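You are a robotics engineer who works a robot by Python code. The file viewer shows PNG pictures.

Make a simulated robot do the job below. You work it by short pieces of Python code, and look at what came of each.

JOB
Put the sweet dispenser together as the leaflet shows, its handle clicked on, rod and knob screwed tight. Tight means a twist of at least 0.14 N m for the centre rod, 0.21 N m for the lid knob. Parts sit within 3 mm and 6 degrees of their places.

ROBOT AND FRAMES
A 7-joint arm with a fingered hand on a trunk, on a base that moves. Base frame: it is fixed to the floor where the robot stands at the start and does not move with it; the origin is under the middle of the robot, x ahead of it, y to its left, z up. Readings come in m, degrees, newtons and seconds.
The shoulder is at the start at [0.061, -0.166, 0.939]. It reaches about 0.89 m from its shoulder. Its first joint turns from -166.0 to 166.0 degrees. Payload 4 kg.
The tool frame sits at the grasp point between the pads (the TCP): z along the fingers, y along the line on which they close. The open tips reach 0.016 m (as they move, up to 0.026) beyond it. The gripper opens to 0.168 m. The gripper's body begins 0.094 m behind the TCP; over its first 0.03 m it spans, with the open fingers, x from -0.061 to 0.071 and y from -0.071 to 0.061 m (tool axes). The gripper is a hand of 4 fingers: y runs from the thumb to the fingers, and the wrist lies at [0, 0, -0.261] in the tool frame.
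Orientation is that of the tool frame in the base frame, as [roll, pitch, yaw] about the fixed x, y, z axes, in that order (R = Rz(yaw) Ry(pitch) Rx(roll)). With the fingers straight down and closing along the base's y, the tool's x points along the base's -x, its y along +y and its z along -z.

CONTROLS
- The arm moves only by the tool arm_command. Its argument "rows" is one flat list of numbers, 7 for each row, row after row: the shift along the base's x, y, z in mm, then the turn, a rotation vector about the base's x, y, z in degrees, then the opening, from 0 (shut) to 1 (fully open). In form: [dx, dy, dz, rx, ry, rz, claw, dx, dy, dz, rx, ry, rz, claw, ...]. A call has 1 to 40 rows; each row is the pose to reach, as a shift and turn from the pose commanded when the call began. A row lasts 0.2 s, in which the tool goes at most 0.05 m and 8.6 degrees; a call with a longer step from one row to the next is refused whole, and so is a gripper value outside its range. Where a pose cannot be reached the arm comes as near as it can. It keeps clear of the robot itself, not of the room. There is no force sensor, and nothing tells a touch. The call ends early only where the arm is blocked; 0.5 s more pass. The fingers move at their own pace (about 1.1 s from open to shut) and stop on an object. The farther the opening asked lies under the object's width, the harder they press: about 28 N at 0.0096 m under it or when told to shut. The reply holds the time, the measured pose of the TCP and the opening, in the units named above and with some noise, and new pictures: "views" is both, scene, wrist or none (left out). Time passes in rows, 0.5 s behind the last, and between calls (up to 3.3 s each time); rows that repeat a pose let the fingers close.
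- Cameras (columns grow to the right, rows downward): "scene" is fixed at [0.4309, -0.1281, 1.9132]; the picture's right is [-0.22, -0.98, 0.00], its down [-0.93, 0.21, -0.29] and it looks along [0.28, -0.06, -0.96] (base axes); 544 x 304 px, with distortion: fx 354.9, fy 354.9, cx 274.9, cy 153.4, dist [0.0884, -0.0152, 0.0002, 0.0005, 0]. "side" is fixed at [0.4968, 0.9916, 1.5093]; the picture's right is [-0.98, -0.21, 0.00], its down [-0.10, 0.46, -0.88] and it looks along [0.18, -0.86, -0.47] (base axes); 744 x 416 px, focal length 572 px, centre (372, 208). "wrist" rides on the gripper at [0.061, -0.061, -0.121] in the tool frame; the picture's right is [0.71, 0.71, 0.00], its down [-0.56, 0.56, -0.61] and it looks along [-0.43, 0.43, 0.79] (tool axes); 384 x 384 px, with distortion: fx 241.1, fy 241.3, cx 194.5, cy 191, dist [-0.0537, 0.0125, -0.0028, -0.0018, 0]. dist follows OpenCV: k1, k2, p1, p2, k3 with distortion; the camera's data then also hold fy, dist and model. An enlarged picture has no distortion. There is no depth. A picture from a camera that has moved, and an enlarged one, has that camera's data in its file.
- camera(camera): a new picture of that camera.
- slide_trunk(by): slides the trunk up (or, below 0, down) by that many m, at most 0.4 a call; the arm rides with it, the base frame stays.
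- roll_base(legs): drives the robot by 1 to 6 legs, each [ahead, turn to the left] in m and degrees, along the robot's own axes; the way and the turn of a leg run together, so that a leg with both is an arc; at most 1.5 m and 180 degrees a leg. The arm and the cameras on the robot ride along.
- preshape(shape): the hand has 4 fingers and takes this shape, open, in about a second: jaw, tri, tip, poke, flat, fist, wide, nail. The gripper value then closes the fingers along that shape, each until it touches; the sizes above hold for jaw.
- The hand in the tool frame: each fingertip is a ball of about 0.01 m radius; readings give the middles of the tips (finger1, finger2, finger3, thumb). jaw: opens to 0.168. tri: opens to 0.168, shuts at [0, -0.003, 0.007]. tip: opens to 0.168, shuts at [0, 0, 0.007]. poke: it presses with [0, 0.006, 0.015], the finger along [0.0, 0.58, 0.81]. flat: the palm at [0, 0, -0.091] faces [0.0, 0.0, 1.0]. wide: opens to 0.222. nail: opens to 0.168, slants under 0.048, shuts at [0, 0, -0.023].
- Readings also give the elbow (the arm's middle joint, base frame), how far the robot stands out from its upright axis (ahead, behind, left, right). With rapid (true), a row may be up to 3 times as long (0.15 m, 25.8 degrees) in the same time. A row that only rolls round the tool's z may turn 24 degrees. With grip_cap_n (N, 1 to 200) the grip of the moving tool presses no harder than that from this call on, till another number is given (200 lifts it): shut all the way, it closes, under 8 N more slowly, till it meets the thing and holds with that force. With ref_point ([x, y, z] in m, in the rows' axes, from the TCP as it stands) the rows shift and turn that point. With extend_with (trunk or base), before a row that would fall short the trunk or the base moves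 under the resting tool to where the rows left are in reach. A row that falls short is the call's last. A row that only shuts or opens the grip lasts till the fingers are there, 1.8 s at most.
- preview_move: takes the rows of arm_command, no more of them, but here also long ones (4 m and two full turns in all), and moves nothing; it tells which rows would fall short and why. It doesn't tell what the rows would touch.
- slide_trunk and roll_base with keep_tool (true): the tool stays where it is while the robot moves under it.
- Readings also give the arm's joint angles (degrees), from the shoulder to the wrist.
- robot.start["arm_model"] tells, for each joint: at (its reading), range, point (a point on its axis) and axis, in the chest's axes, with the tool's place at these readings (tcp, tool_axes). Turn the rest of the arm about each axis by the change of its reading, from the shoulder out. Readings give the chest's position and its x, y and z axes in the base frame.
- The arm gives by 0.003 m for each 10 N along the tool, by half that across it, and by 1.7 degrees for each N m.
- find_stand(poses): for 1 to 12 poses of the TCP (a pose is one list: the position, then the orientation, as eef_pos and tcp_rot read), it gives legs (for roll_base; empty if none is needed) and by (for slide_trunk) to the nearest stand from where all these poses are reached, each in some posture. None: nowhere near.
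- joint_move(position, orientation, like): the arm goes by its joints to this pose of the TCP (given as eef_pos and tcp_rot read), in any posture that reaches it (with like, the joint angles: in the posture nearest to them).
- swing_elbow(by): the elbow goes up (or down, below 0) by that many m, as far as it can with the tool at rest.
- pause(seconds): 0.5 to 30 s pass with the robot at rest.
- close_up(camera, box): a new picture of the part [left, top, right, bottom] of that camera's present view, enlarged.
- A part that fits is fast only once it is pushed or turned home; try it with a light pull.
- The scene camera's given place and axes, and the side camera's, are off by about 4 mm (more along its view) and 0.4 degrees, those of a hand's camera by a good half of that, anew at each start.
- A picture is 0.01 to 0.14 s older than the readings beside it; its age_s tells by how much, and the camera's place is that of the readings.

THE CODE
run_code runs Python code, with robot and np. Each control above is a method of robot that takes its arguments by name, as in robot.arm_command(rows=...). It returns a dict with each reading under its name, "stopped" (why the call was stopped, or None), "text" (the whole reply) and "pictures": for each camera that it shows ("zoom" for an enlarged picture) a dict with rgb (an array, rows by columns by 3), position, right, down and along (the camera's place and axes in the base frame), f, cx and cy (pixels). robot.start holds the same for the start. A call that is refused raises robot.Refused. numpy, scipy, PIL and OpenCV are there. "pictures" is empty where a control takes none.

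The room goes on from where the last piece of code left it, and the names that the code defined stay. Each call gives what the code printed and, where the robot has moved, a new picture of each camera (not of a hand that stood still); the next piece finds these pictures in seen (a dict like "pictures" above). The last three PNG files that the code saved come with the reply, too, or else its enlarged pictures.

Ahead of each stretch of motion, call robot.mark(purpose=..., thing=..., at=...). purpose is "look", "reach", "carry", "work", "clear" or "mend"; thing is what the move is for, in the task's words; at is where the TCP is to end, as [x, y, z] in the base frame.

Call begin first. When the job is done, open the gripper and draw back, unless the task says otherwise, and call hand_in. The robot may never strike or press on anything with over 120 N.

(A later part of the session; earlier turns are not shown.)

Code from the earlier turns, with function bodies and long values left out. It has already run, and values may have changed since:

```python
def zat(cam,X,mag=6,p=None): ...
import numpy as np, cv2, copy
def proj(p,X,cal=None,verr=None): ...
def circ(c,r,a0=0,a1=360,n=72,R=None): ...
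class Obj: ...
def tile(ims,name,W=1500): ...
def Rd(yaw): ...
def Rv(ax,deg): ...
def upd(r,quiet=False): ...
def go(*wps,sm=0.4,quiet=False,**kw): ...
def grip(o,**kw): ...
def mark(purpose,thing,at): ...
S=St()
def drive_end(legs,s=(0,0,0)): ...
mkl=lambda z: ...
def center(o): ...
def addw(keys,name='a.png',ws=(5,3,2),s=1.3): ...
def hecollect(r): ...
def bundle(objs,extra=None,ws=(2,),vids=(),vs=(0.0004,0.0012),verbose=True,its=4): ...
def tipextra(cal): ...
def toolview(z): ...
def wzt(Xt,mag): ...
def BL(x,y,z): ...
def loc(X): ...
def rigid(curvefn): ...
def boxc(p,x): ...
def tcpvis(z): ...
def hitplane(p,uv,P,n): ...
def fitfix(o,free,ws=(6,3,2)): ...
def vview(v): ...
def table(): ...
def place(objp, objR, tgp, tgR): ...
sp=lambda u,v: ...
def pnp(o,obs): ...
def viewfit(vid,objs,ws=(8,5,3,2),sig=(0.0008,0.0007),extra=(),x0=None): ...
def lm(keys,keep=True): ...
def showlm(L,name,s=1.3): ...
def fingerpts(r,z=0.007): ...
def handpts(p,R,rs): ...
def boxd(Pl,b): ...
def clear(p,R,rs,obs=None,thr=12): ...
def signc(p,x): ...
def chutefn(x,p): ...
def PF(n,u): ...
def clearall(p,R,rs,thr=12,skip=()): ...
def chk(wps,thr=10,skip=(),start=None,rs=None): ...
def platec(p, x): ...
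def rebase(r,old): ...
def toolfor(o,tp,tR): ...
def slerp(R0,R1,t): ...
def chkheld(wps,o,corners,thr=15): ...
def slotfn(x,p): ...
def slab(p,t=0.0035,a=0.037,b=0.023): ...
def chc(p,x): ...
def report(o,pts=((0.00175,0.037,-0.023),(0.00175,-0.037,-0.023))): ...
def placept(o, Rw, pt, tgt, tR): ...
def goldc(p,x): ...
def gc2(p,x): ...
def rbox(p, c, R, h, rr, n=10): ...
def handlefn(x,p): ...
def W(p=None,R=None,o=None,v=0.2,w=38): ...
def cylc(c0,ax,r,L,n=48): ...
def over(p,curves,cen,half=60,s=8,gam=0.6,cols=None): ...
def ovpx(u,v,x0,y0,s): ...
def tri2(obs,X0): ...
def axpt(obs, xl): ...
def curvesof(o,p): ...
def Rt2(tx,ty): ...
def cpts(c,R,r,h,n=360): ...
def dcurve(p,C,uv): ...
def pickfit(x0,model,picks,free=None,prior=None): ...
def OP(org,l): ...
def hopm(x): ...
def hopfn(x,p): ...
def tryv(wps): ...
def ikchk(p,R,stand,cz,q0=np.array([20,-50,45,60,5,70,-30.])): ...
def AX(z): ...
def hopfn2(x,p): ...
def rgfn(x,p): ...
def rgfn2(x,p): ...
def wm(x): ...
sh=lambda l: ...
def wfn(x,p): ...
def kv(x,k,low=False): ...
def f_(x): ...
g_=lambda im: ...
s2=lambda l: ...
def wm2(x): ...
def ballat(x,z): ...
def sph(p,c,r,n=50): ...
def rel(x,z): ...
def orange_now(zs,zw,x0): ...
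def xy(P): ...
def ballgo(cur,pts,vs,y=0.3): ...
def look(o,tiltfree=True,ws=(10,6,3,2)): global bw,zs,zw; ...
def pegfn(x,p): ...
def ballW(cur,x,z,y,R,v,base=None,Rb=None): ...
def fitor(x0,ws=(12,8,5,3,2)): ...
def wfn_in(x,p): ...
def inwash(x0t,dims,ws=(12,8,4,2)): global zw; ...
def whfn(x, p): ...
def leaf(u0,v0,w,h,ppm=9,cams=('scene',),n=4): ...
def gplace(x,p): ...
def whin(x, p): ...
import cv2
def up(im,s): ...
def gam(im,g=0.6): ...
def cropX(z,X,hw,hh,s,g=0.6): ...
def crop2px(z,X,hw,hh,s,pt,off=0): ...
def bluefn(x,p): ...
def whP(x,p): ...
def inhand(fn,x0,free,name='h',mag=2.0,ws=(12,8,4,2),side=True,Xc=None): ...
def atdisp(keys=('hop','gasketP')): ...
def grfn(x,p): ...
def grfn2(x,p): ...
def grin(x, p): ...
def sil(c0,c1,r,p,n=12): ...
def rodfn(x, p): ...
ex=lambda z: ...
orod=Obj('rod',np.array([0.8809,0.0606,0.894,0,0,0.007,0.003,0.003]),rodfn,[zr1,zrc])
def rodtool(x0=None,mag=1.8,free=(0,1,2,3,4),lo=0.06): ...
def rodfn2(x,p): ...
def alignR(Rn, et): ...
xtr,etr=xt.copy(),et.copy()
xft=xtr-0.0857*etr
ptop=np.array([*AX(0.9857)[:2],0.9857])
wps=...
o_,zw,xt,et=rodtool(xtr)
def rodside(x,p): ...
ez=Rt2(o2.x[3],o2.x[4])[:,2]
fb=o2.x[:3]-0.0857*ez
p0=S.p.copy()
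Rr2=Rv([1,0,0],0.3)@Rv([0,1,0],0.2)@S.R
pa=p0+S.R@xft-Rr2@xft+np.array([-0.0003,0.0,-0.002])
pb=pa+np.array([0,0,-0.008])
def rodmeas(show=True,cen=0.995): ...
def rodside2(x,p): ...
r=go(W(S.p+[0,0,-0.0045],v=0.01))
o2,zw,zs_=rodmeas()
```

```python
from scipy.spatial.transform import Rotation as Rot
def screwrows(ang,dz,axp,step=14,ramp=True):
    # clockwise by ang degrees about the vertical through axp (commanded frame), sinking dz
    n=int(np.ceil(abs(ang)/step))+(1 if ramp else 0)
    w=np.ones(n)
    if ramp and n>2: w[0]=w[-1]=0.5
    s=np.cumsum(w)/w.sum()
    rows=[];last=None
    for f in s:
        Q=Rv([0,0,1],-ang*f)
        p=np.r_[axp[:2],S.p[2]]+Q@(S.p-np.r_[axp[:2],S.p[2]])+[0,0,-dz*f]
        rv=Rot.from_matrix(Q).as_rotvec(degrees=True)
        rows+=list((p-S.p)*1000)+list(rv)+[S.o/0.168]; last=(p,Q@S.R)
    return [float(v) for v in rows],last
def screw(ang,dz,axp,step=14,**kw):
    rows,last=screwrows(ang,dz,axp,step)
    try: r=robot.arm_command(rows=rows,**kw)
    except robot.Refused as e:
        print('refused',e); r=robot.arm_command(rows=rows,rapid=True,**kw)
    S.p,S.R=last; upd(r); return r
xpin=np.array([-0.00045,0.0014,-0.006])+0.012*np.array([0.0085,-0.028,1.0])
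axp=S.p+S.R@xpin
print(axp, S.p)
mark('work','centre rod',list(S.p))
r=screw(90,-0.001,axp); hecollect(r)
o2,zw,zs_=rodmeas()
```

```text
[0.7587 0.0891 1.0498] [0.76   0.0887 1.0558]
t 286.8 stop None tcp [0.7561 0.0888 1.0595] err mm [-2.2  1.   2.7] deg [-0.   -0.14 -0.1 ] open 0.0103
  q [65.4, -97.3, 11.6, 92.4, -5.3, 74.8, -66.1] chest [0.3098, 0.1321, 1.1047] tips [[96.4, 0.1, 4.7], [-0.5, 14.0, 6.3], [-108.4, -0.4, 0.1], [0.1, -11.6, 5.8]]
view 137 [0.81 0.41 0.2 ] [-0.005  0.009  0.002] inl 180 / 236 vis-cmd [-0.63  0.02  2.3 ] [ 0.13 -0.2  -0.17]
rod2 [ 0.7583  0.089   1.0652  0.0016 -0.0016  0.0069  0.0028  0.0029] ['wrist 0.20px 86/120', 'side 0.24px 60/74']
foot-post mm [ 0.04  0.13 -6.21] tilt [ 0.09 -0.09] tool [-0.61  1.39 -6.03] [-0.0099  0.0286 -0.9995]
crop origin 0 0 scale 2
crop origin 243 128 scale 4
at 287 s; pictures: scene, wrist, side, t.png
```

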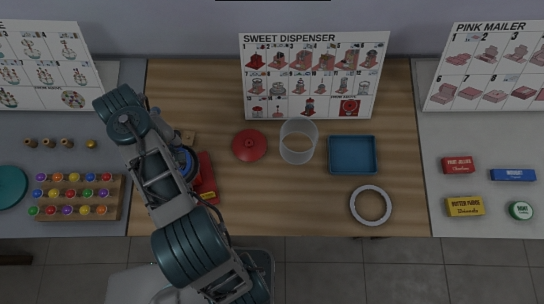

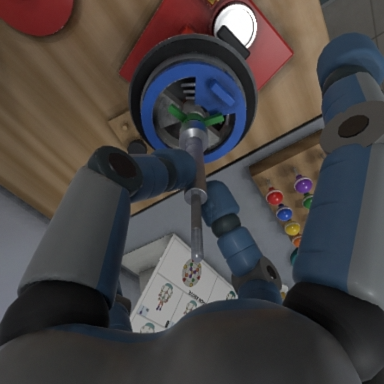

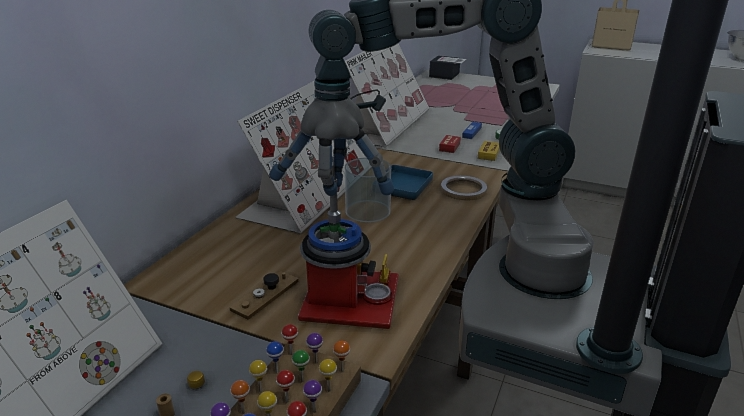

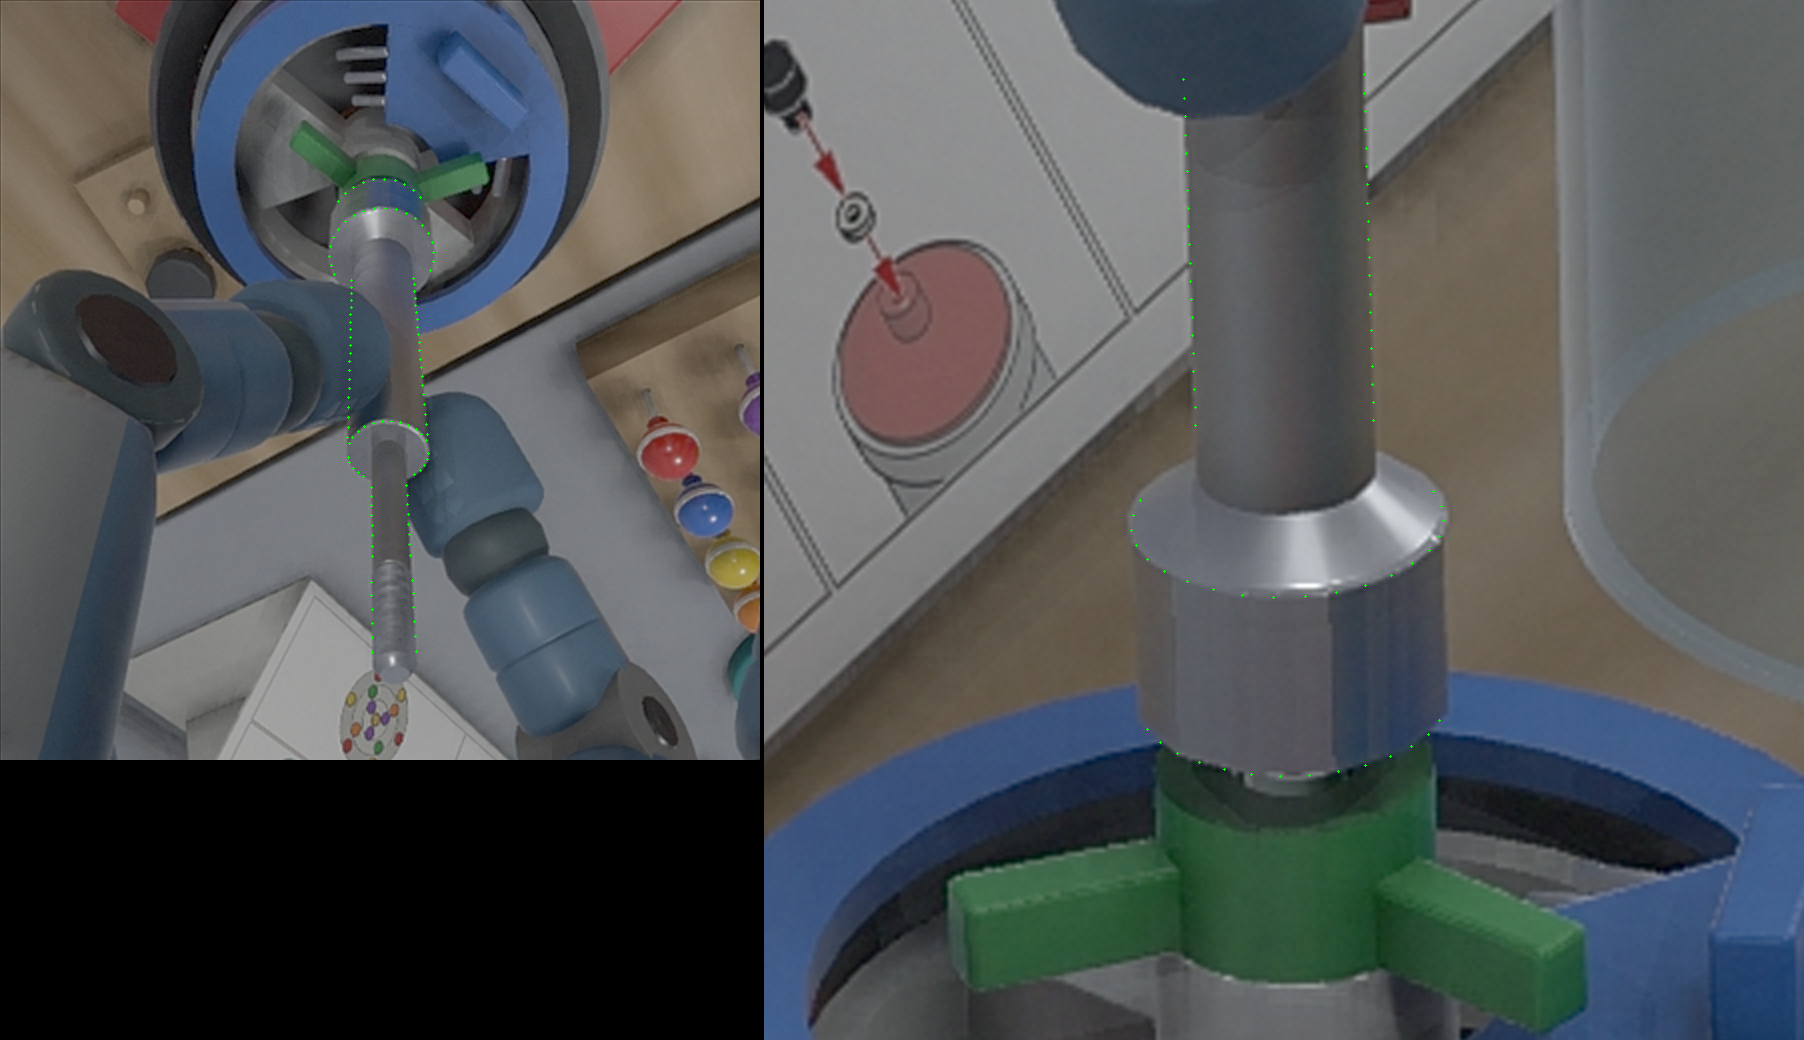

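```python
from scipy.ndimage import map_coordinates, gaussian_filter1d
def footfn(x,p):
    c=np.array(x[:3]); dv=np.array(p['position'])-c; az=np.degrees(np.arctan2(dv[1],dv[0]))
    return [circ(c,0.01215,az-65,az+65,40),circ(c+[0,0,0.0159],0.01215,az+85,az+130,12),circ(c+[0,0,0.0159],0.01215,az-130,az-85,12)]+sil(c+[0,0,0.024],c+[0,0,0.04],0.0069,p,n=10)
RL=[]
def gauge(z0=None,N=4,show=True):
    zs=[zat('side',[0.7584,0.0891,1.015],6) for i in range(N)]
    z=dict(zs[0]); z['rgb']=np.mean([q['rgb'].astype(float) for q in zs],0).round().astype(np.uint8)
    o=Obj('foot',np.array([0.7584,0.0891,z0 or (RL[-1][0] if RL else 0.9795)]),footfn,[z]); fitfix(o,[0,2],ws=(5,3,2))
    c=o.x; a=np.arange(-75,75.1,0.5); dv=np.array(z['position'])-c; az=np.degrees(np.arctan2(dv[1],dv[0]))
    hs=np.linspace(0.002,0.0135,24)
    P=np.array([[c+[0.0121*np.cos(np.radians(az+t)),0.0121*np.sin(np.radians(az+t)),h] for t in a] for h in hs])
    uv=proj(z,P.reshape(-1,3)); g=z['rgb'].astype(float)
    I=np.stack([map_coordinates(g[...,k],[uv[:,1],uv[:,0]],order=1).reshape(len(hs),len(a)) for k in range(3)],-1)
    pr=I.mean(0); d=np.linalg.norm(gaussian_filter1d(pr,2,axis=0,order=1),axis=1)
    pk=[(round(float((az+a[i])%60),1),round(float(a[i]),1),round(float(d[i]),2)) for i in range(2,len(a)-2) if d[i]==d[max(0,i-8):i+9].max() and d[i]>0.25]
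    print('foot z %.5f'%c[2],'edges (az mod 60, rel, strength)',pk)
    RL.append((c[2],z,I))
    return z,I
zf,I=gauge()
def showg():
    ims=[gam(up(np.clip(q[2][::-1]*1.6,0,255).astype(np.uint8),4)) for q in RL[-6:]]
    tile([np.vstack(ims),cropX(RL[-1][1],[0.7584,0.0891,0.985],80,75,4)],'g.png',1900)
showg()
```

```text
foot [0.7584 0.0891 0.9795] ['side 0.42px 53/84']
foot z 0.97951 edges (az mod 60, rel, strength) [(58.2, -48.0, 1.7), (13.2, -33.0, 0.33), (23.2, -23.0, 0.46), (33.2, -13.0, 0.37), (41.2, -5.0, 0.25), (47.2, 1.0, 0.43), (0.7, 14.5, 3.88), (14.7, 28.5, 1.11), (24.2, 38.0, 0.68), (40.7, 54.5, 0.4)]
at 287 s; pictures: g.png
```

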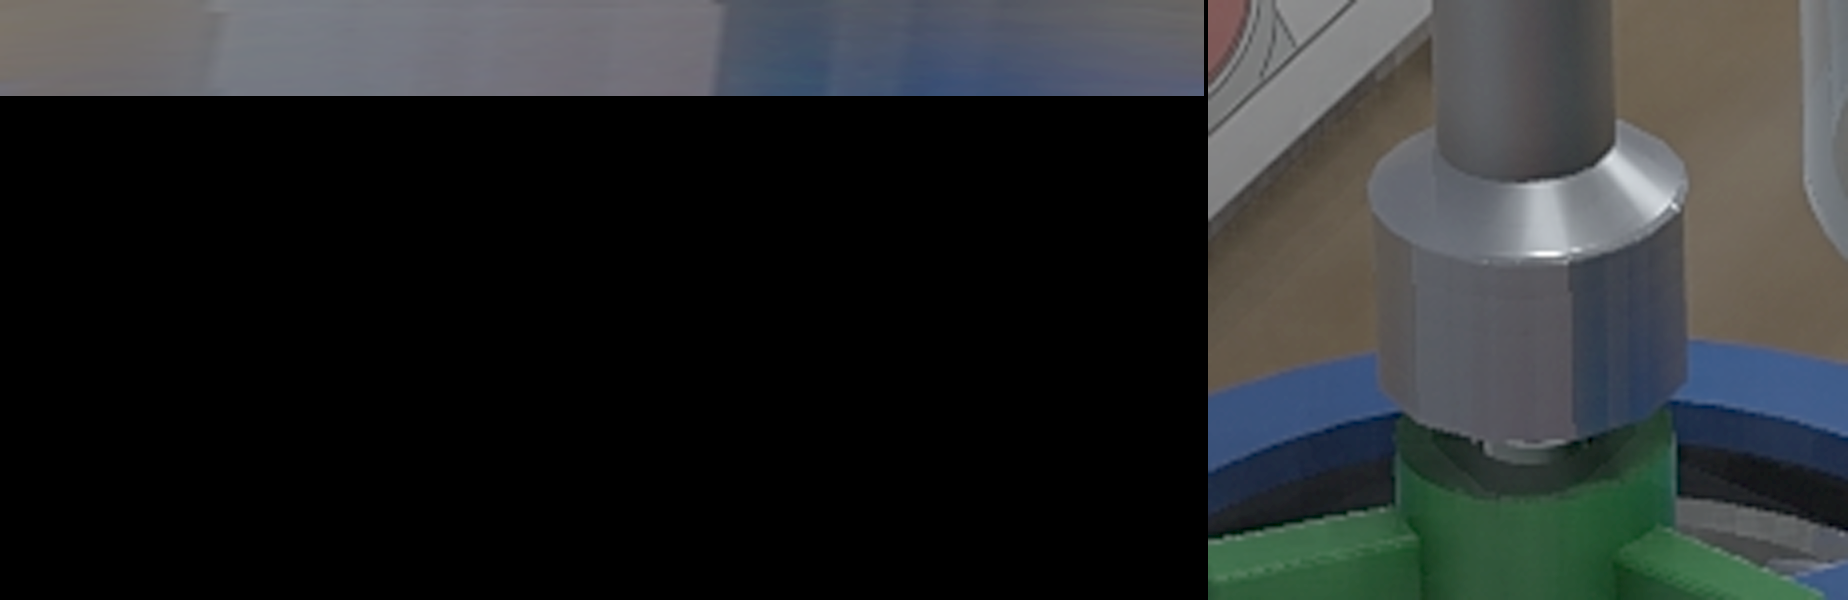

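```python
def conez(z):
    c=np.array([0.7584,0.0891,0.0]); dv=np.array(z['position'])-c; az=np.arctan2(dv[1],dv[0])
    hs=np.arange(0.990,1.004,0.00005); out=[]
    g=z['rgb'].astype(float).mean(2)
    for t in np.radians([-30,-15,0,15,30]):
        P=np.array([c+[0.007*np.cos(az+t),0.007*np.sin(az+t),h] for h in hs]); uv=proj(z,P)
        pr=map_coordinates(g,[uv[:,1],uv[:,0]],order=3); d=gaussian_filter1d(pr,3,order=1)
        out.append(hs[np.argmin(d)])
    return np.median(out),np.array(out)
print(conez(RL[-1][1]))
def bodyyaw():
    z=zat('side',[0.74,0.12,0.84],4)
    return z
zb0=bodyyaw()
def bodyshift(z0=None):
    z0=z0 or zb0; z=bodyyaw(); out=[]
    for X in ([0.675,0.16,0.808],[0.80,0.17,0.808]):
        u,v=proj(z,np.array(X)).astype(int); u=int(np.clip(u,60,683)); v=int(np.clip(v,50,365))
        a=z0['rgb'][v-50:v+50,u-60:u+60].astype(np.float32).mean(2); b=z['rgb'][v-50:v+50,u-60:u+60].astype(np.float32).mean(2)
        w=cv2.createHanningWindow(a.shape[::-1],cv2.CV_32F); (dx,dy),resp=cv2.phaseCorrelate(a,b,w); out.append((round(dx,2),round(dy,2),round(resp,2)))
    print('base shift px',out); return z
r=screw(75,0.0,axp); hecollect(r)
L=atdisp(('blueP','gasketP'))
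zf,I=gauge(); print(conez(zf)); zb1=bodyshift(); showg()
tile([gam(zb0['rgb']),gam(zb1['rgb'])],'t.png',1500)
```

```text
(np.float64(0.9997499999999989), array([0.9997, 0.9996, 0.9997, 0.9998, 0.9997]))
t 288.6 stop None tcp [0.7555 0.0901 1.0598] err mm [-1.9  1.   3. ] deg [-0.16 -0.35 -0.19] open 0.0103
  q [67.0, -102.3, 11.8, 92.3, 3.4, 74.1, 3.7] chest [0.31, 0.1321, 1.1047] tips [[96.4, 0.1, 4.7], [-0.5, 14.0, 6.3], [-108.4, -0.4, 0.1], [0.1, -11.6, 5.8]]
view 138 [-0.02  0.68 -0.47] [-0.005  0.    -0.002] inl 187 / 236 vis-cmd [-0.49  0.07  1.78] [-0.11 -0.35 -0.11]
foot [0.7584 0.0891 0.9792] ['side 0.29px 41/84']
foot z 0.97924 edges (az mod 60, rel, strength) [(38.7, -67.5, 0.73), (58.7, -47.5, 0.26), (12.7, -33.5, 0.27), (18.7, -27.5, 0.52), (26.7, -19.5, 0.27), (32.2, -14.0, 0.55), (45.2, -1.0, 4.15), (58.7, 12.5, 0.68), (12.2, 26.0, 0.65), (17.7, 31.5, 0.5), (28.2, 42.0, 0.37), (37.7, 51.5, 0.29), (49.7, 63.5, 2.29)]
(np.float64(0.9903), array([0.9907, 0.9901, 0.9901, 0.9903, 0.9906]))
base shift px [(-0.25, 0.02, 0.63), (0.0, 0.02, 0.87)]
at 289 s; pictures: scene, wrist, side, g.png, t.png
```

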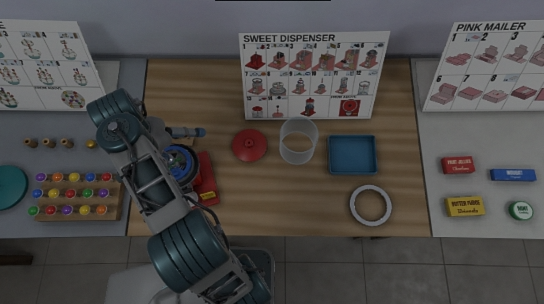

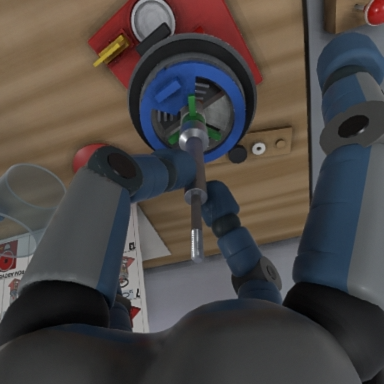

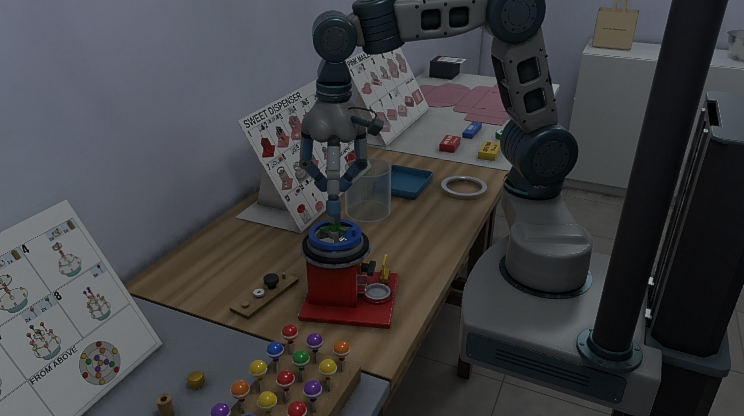

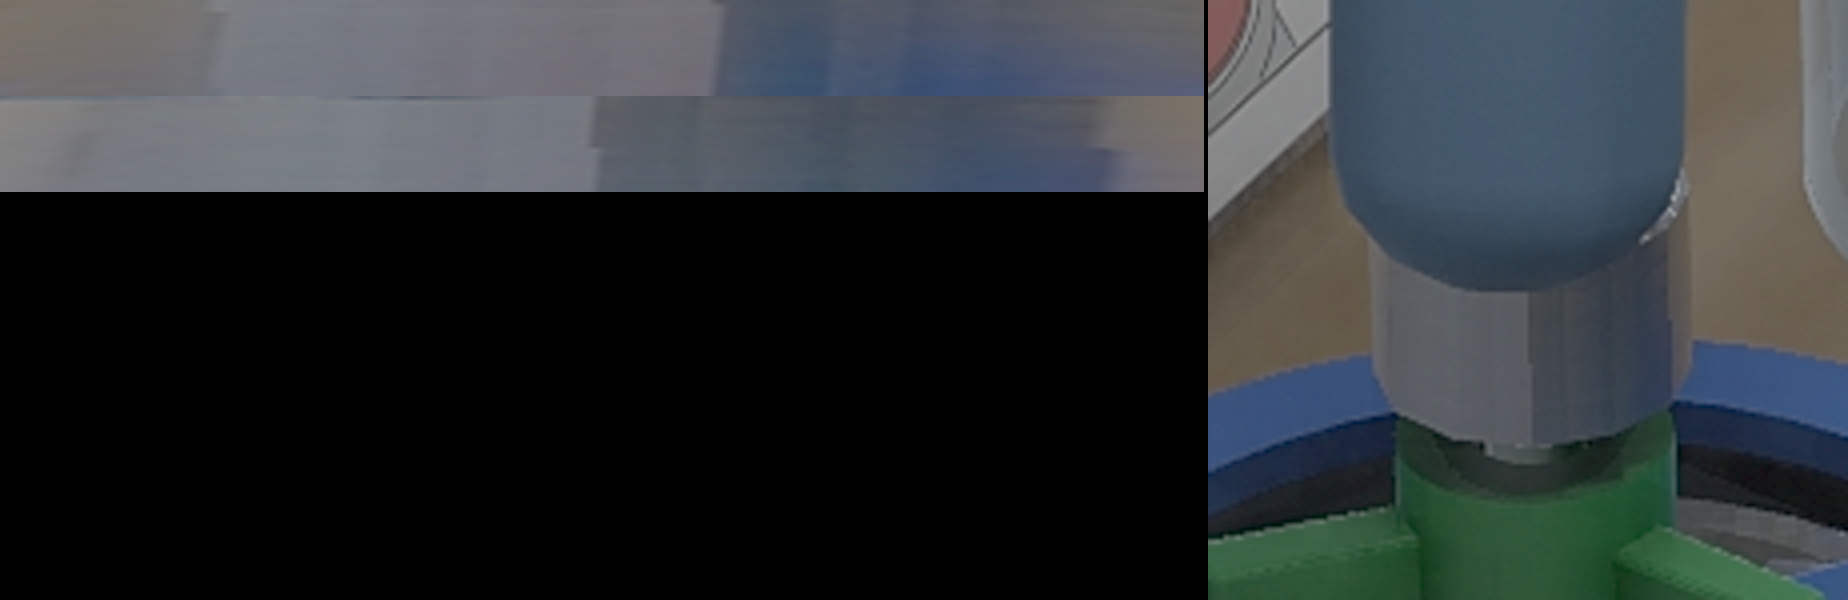

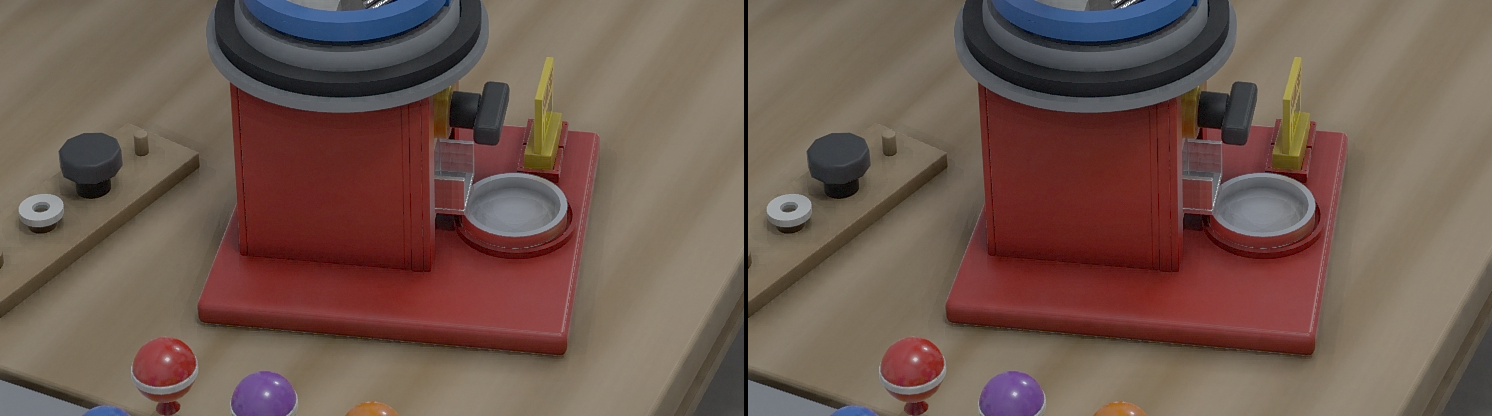

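```python
r=screw(80,0.0,axp); hecollect(r)
L=atdisp(('blueP','gasketP'))
zf,I=gauge(); print(conez(zf)); zb1=bodyshift(); showg()
```

```text
t 290.3 stop None tcp [0.7557 0.0901 1.0589] err mm [-2.9 -0.2  2.1] deg [-0.06 -0.1   0.  ] open 0.0102
  q [70.4, -106.7, 16.4, 86.1, 7.9, 77.7, 80.2] chest [0.3099, 0.1321, 1.1045] tips [[96.4, 0.1, 4.7], [-0.5, 14.0, 6.3], [-108.4, -0.4, 0.1], [0.1, -11.6, 5.8]]
view 139 [ 0.13 -0.88 -0.55] [0.01  0.002 0.   ] inl 175 / 236 vis-cmd [-0.01 -0.22  1.67] [-0.05  0.01 -0.02]
foot [0.7584 0.0891 0.979 ] ['side 0.26px 57/84']
foot z 0.97902 edges (az mod 60, rel, strength) [(49.2, -57.0, 0.33), (1.7, -44.5, 0.43), (13.7, -32.5, 0.31), (24.7, -21.5, 1.14), (37.7, -8.5, 0.37), (44.7, -1.5, 0.27), (51.7, 5.5, 0.87), (9.7, 23.5, 0.45), (26.7, 40.5, 1.14), (37.7, 51.5, 0.52), (54.7, 68.5, 0.27)]
(np.float64(0.999249999999999), array([0.9993, 0.9992, 0.993 , 0.9991, 0.9992]))
base shift px [(-0.08, 0.04, 0.75), (-0.0, -0.01, 0.86)]
at 290 s; pictures: scene, wrist, side, g.png
```

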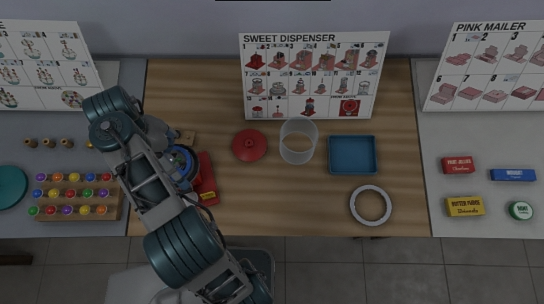

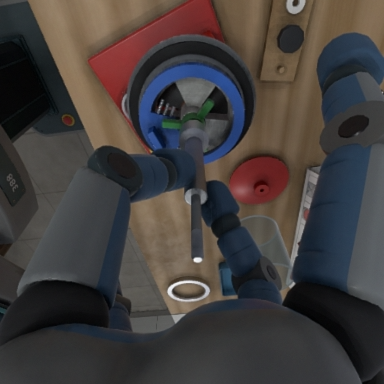

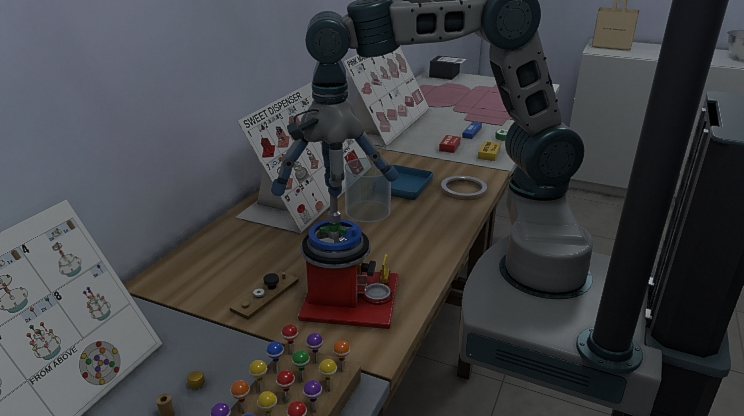

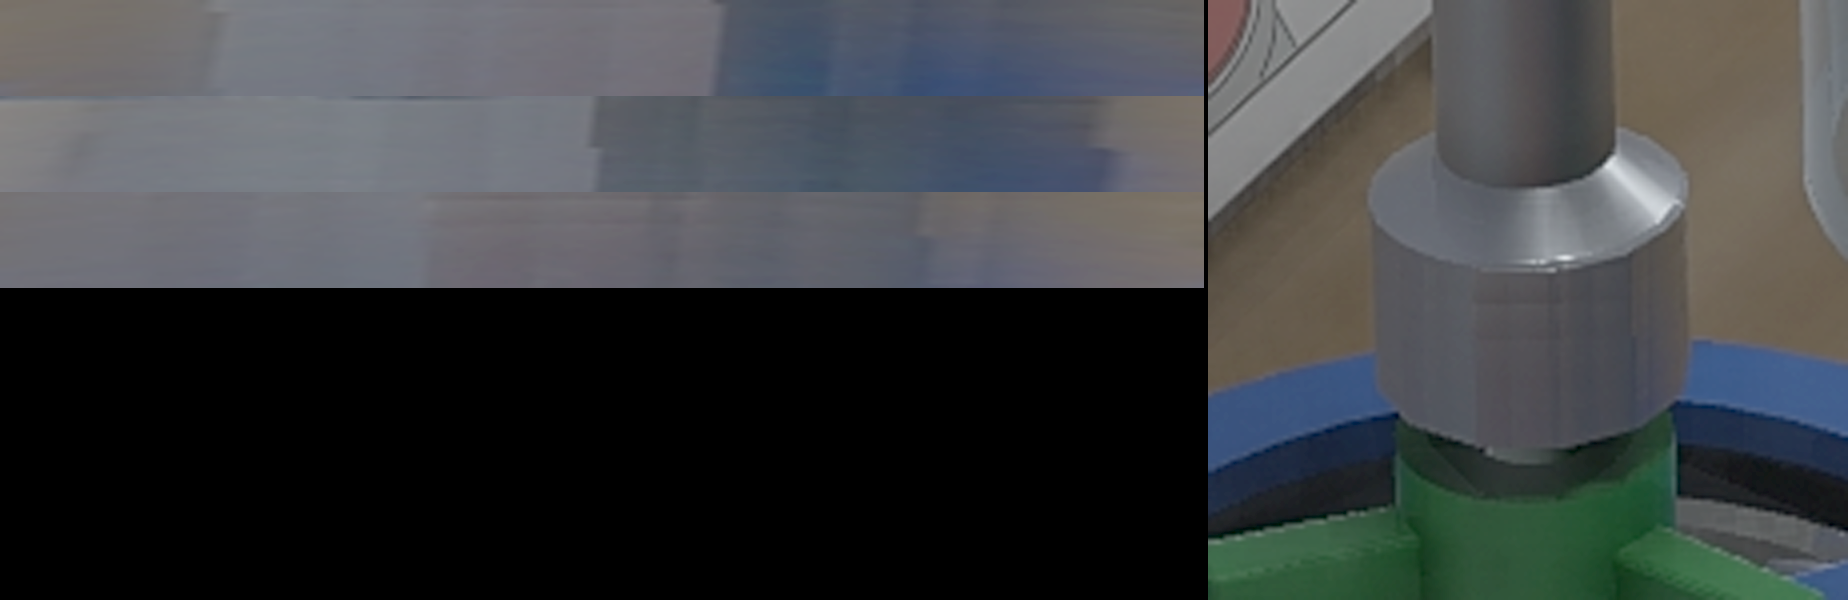

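```python
r=screw(80,0.0,axp); hecollect(r)
L=atdisp(('blueP','gasketP'))
zf,I=gauge(); print(conez(zf)); zb1=bodyshift(); showg()
```

```text
t 292.0 stop None tcp [0.7577 0.0892 1.0567] err mm [-2.3 -0.2 -0.1] deg [ 0.15 -0.14 -0.4 ] open 0.0101
  q [80.0, -112.3, 23.9, 75.4, -0.5, 82.1, 164.8] chest [0.3099, 0.132, 1.1047] tips [[96.4, 0.1, 4.7], [0.5, 12.1, 5.6], [-108.4, -0.4, 0.1], [0.1, -11.6, 5.8]]
view 140 [-0.18  0.33  0.16] [-0.004 -0.001 -0.001] inl 191 / 236 vis-cmd [-0.65 -0.19  1.58] [ 0.08 -0.23 -0.33]
foot [0.7584 0.0891 0.9787] ['side 0.27px 57/84']
foot z 0.97875 edges (az mod 60, rel, strength) [(33.2, -73.0, 0.31), (2.7, -43.5, 1.57), (12.7, -33.5, 0.3), (28.2, -18.0, 0.4), (38.2, -8.0, 0.27), (51.7, 5.5, 0.46), (5.2, 19.0, 3.59), (19.7, 33.5, 0.91), (26.7, 40.5, 0.8), (33.7, 47.5, 0.46), (43.7, 57.5, 0.39)]
(np.float64(0.998949999999999), array([0.9989, 0.9989, 0.9989, 0.9989, 0.999 ]))
base shift px [(-0.19, -0.04, 0.67), (-0.09, 0.01, 0.86)]
at 292 s; pictures: scene, wrist, side, g.png
```

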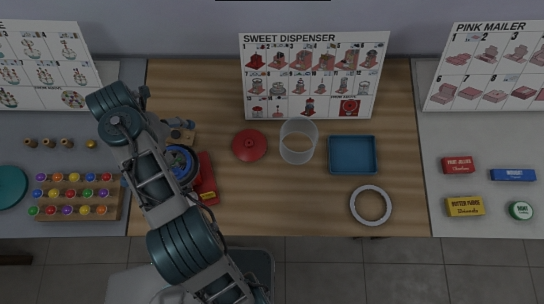

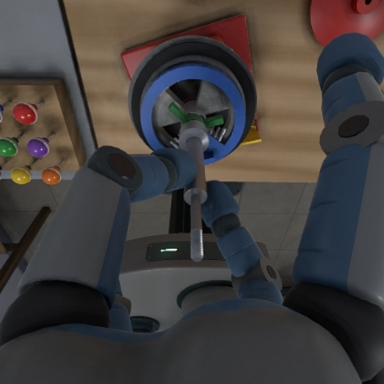

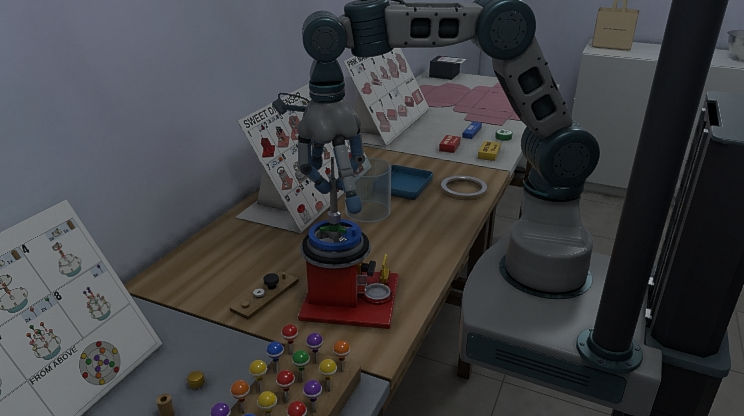

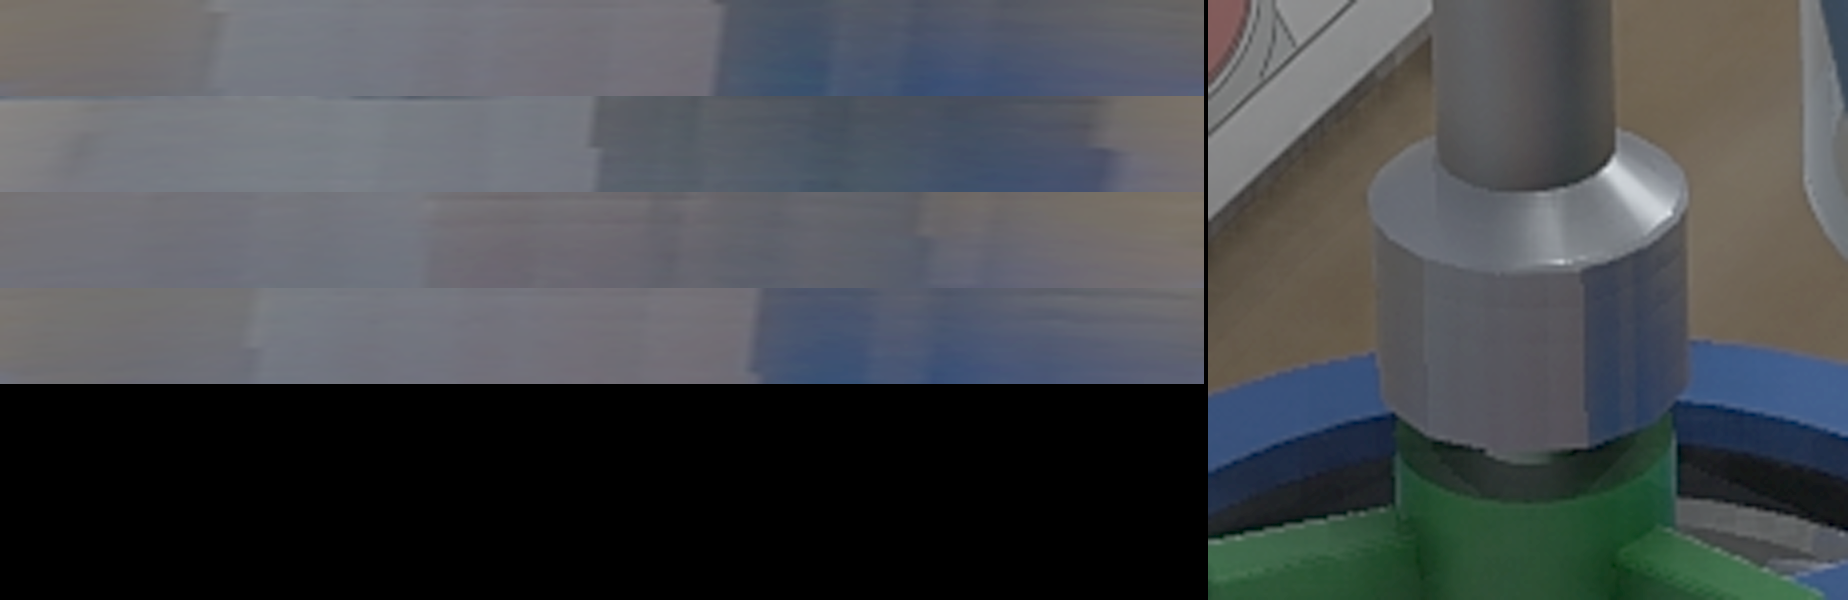

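```python
from scipy.spatial.transform import Slerp
def unwind(ang,pe,Re,o=None,step=22):
    n=int(np.ceil(abs(ang)/step))+1
    w=np.ones(n); w[0]=w[-1]=0.5; s=np.cumsum(w)/w.sum()
    sl=Slerp([0,1],Rot.from_matrix([S.R,Rv([0,0,1],-ang)@Re])); rows=[]
    o=S.o if o is None else o
    for f in s:
        f=min(f,1.0); R=Rv([0,0,1],ang*f)@sl(f).as_matrix(); p=S.p+(np.array(pe)-S.p)*f
        rows+=list((p-S.p)*1000)+list(Rot.from_matrix(R@S.R.T).as_rotvec(degrees=True))+[o/0.168]
    r=robot.arm_command(rows=[float(v) for v in rows]); S.p=np.array(pe,float); S.R=Re; S.o=o; upd(r); return r
mark('work','centre rod',[0.7589,0.0891,1.059])
r=grip(0.034)
r=unwind(326,[0.7589,0.0892,1.0595],Rd(91)); hecollect(r)
L=atdisp(('blueP','gasketP'))
o_,zw,xt,et=rodtool(np.array([0,0,-0.005]))
zf,I=gauge(); print(conez(zf))
tile([over(zw,curvesof(o_,zw),S.p+S.R@np.array([0,0,0.012]),190,2)],'t.png',1900)
```

```text
t 293.5 stop None tcp [0.7583 0.0906 1.0575] err mm [-1.7  1.2  0.7] deg [ 0.15 -0.14 -0.2 ] open 0.0368
  q [80.1, -112.3, 24.1, 75.6, -0.5, 81.9, 164.6] chest [0.3101, 0.1321, 1.1047] tips [[124.0, 0.0, -12.0], [-0.2, 27.5, 6.3], [-123.4, -0.7, -13.1], [0.3, -27.0, 6.3]]
t 297.2 stop None tcp [0.7564 0.0897 1.0584] err mm [-2.5  0.5 -1.1] deg [-0.01  0.5  -0.1 ] open 0.0368
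  q [61.0, -95.0, 10.2, 93.8, -0.7, 76.3, -159.7] chest [0.3106, 0.1314, 1.103] tips [[124.0, 0.1, -12.7], [-0.2, 27.5, 6.3], [-123.3, 0.7, -13.7], [0.3, -27.0, 6.3]]
view 142 [-0.26 -0.65 -0.39] [ 0.008 -0.002 -0.001] inl 158 / 236 vis-cmd [-0.48 -0.78 -0.31] [ 0.04  0.32 -0.12]
rodh [ 0.7583  0.0889  1.0653  0.0002 -0.0027  0.0069  0.0028  0.0029] ['wrist 0.17px 102/120']
shoulder tool [-0.47  0.11 -6.06] axis tool [-0.0007  0.0082 -1.    ]
foot [0.7584 0.0891 0.9788] ['side 0.26px 57/84']
foot z 0.97875 edges (az mod 60, rel, strength) [(33.2, -73.0, 0.29), (2.7, -43.5, 1.59), (12.2, -34.0, 0.27), (28.2, -18.0, 0.38), (51.7, 5.5, 0.4), (5.2, 19.0, 3.55), (19.7, 33.5, 1.02), (26.7, 40.5, 0.71), (33.2, 47.0, 0.41), (44.2, 58.0, 0.36), (50.2, 64.0, 0.36)]
(np.float64(0.998949999999999), array([0.9989, 0.9989, 0.999 , 0.9989, 0.999 ]))
crop origin 0 2 scale 2
at 297 s; pictures: scene, wrist, side, t.png
```

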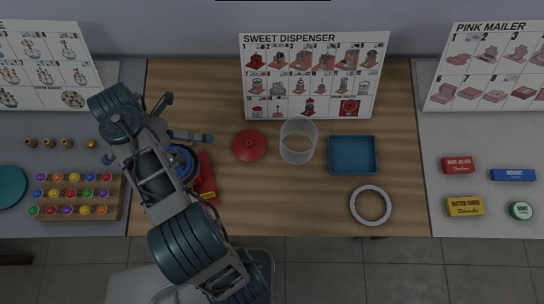

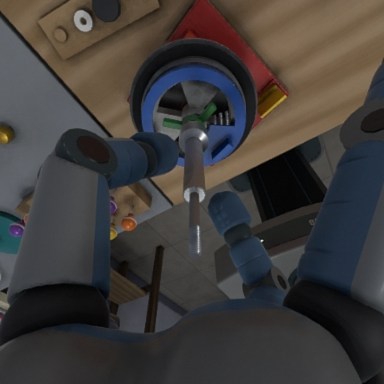

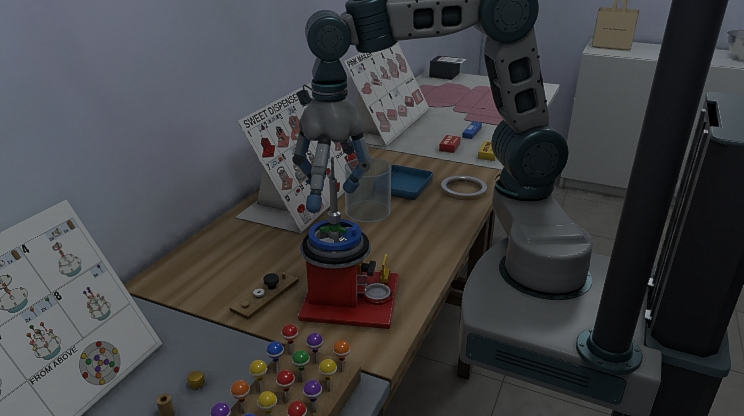

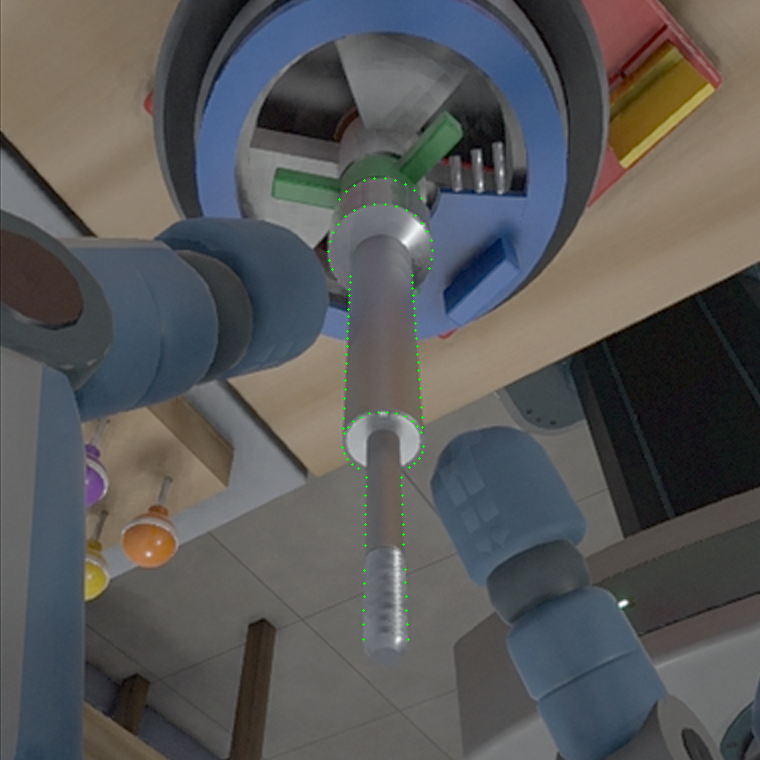

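```python
def phase():
    z,I=RL[-1][1],RL[-1][2]; a=np.arange(-75,75.1,0.5); az=106.2
    pr=I.mean(0); d=np.linalg.norm(gaussian_filter1d(pr,2,axis=0,order=1),axis=1)
    best=[]
    for ph in np.arange(0,60,0.5):
        rel=np.array([((ph-az+30)%60-30)+60*k for k in (-1,0,1)]); rel=np.degrees(np.arcsin(np.clip(np.sin(np.radians(rel))*1.025,-1,1)))
        rel=rel[abs(rel)<66]; best.append(np.interp(rel,a,d).sum())
    return float(np.argmax(best)*0.5)
def baseshift():
    z=bodyyaw(); a=zb0['rgb'][230:370,170:620].astype(np.float32).mean(2); b=z['rgb'][230:370,170:620].astype(np.float32).mean(2)
    w=cv2.createHanningWindow(a.shape[::-1],cv2.CV_32F); (dx,dy),resp=cv2.phaseCorrelate(a,b,w); return dx,dy,resp
import io,contextlib
def quiet(f,*a,**k):
    with contextlib.redirect_stdout(io.StringIO()): return f(*a,**k)
TOT=[325.0]
def stepcheck(ang,dz,axp):
    ph0=phase(); r=quiet(screw,ang,dz,axp); quiet(hecollect,r)
    L=quiet(atdisp,('blueP','gasketP')); pv_,Rv_=tcpvis(L[0][1])[:2]
    lag=Rot.from_matrix(Rv_@S.R.T).as_rotvec(degrees=True)
    quiet(gauge); ph=phase(); slip=(ph-(ph0-ang)+10)%60-10; bs=baseshift(); TOT[0]+=ang-slip
    print('t',r['clock'],'J7',r['joint angles'][6] if 'joint angles' in r else None,'open',r['opening'],'phase',ph,'slip',slip,'footz %.5f'%RL[-1][0],'cone %.5f'%conez(RL[-1][1])[0],'base',np.round(bs,2),'vis-cmd',((pv_-S.p)*1000).round(2),lag.round(2),'tot',TOT[0])
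    return slip,bs,r
print(phase(), list(r.keys()))
r=grip(0.0,grip_cap_n=200)
```

```text
4.5 ['stopped', 'text', 'clock', 'eef_pos', 'tcp_rot', 'opening', 'shape', 'fingertips', 'joint angles', 'elbow', "joints allow a turn about the tool's z of", 'trunk travel left (down, up)', 'robot x, y, heading', 'stands out', 'chest position', 'chest axes', 'pictures']
t 299.8 stop None tcp [0.7565 0.0899 1.0576] err mm [-2.4  0.7 -1.9] deg [ 0.09  0.5  -0.4 ] open 0.0129
  q [61.0, -95.1, 10.2, 93.9, -0.5, 76.3, -159.4] chest [0.311, 0.1316, 1.1029] tips [[105.5, -0.3, 2.0], [1.0, 12.9, 5.8], [-99.9, -0.1, 4.3], [0.3, -13.3, 4.3]]
at 300 s; pictures: scene, wrist, side
```

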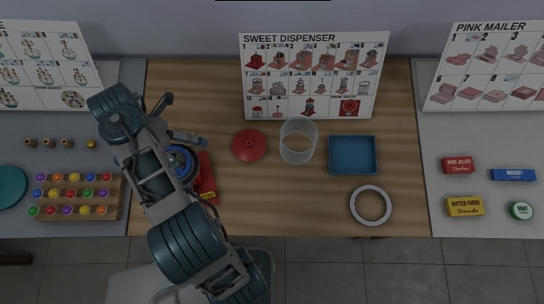

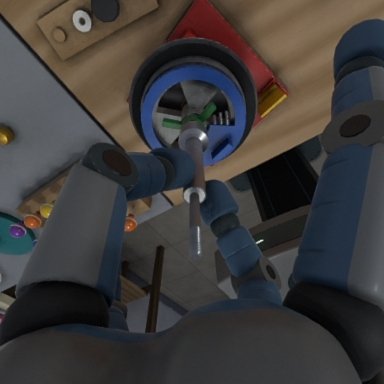

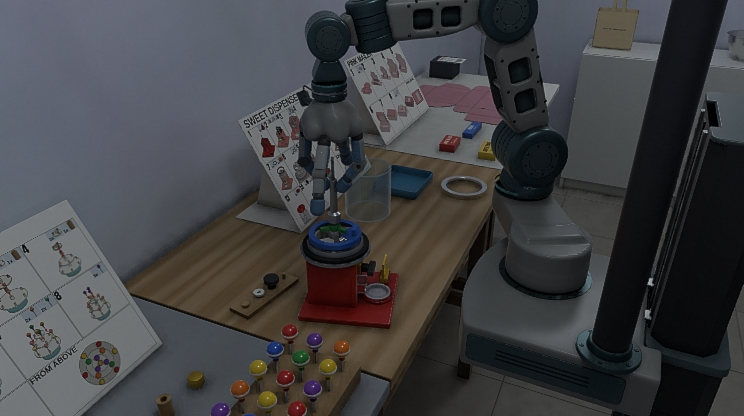

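```python
axp=S.p.copy()
for i in range(4):
    slip,bs,r=stepcheck(80,0.0003,axp)
    if abs(slip)>4 or np.hypot(*bs[:2])>0.8: break
showg()
```

```text
t 301.7 J7 -79.6 open 0.0129 phase 45.5 slip 1.0 footz 0.97845 cone 0.99855 base [ 0.03 -0.    0.84] vis-cmd [-0.76  0.14 -1.47] [ 0.15  0.11 -0.1 ] tot 404.0
t 303.6 J7 -0.7 open 0.0124 phase 26.0 slip 0.5 footz 0.97813 cone 0.99250 base [-0.02  0.    0.85] vis-cmd [-0.22  0.25 -0.81] [-0.11 -0.1  -0.35] tot 483.5
t 305.4 J7 78.7 open 0.0125 phase 5.5 slip -0.5 footz 0.97789 cone 0.99810 base [-0.01  0.03  0.82] vis-cmd [-0.03 -0.2  -1.04] [-0.1   0.1  -0.01] tot 564.0
t 307.1 J7 158.5 open 0.0125 phase 45.5 slip 0.0 footz 0.97765 cone 0.99790 base [0.01 0.03 0.82] vis-cmd [-0.49 -0.73 -1.16] [-0.14  0.   -0.53] tot 644.0
at 307 s; pictures: scene, wrist, side, g.png
```

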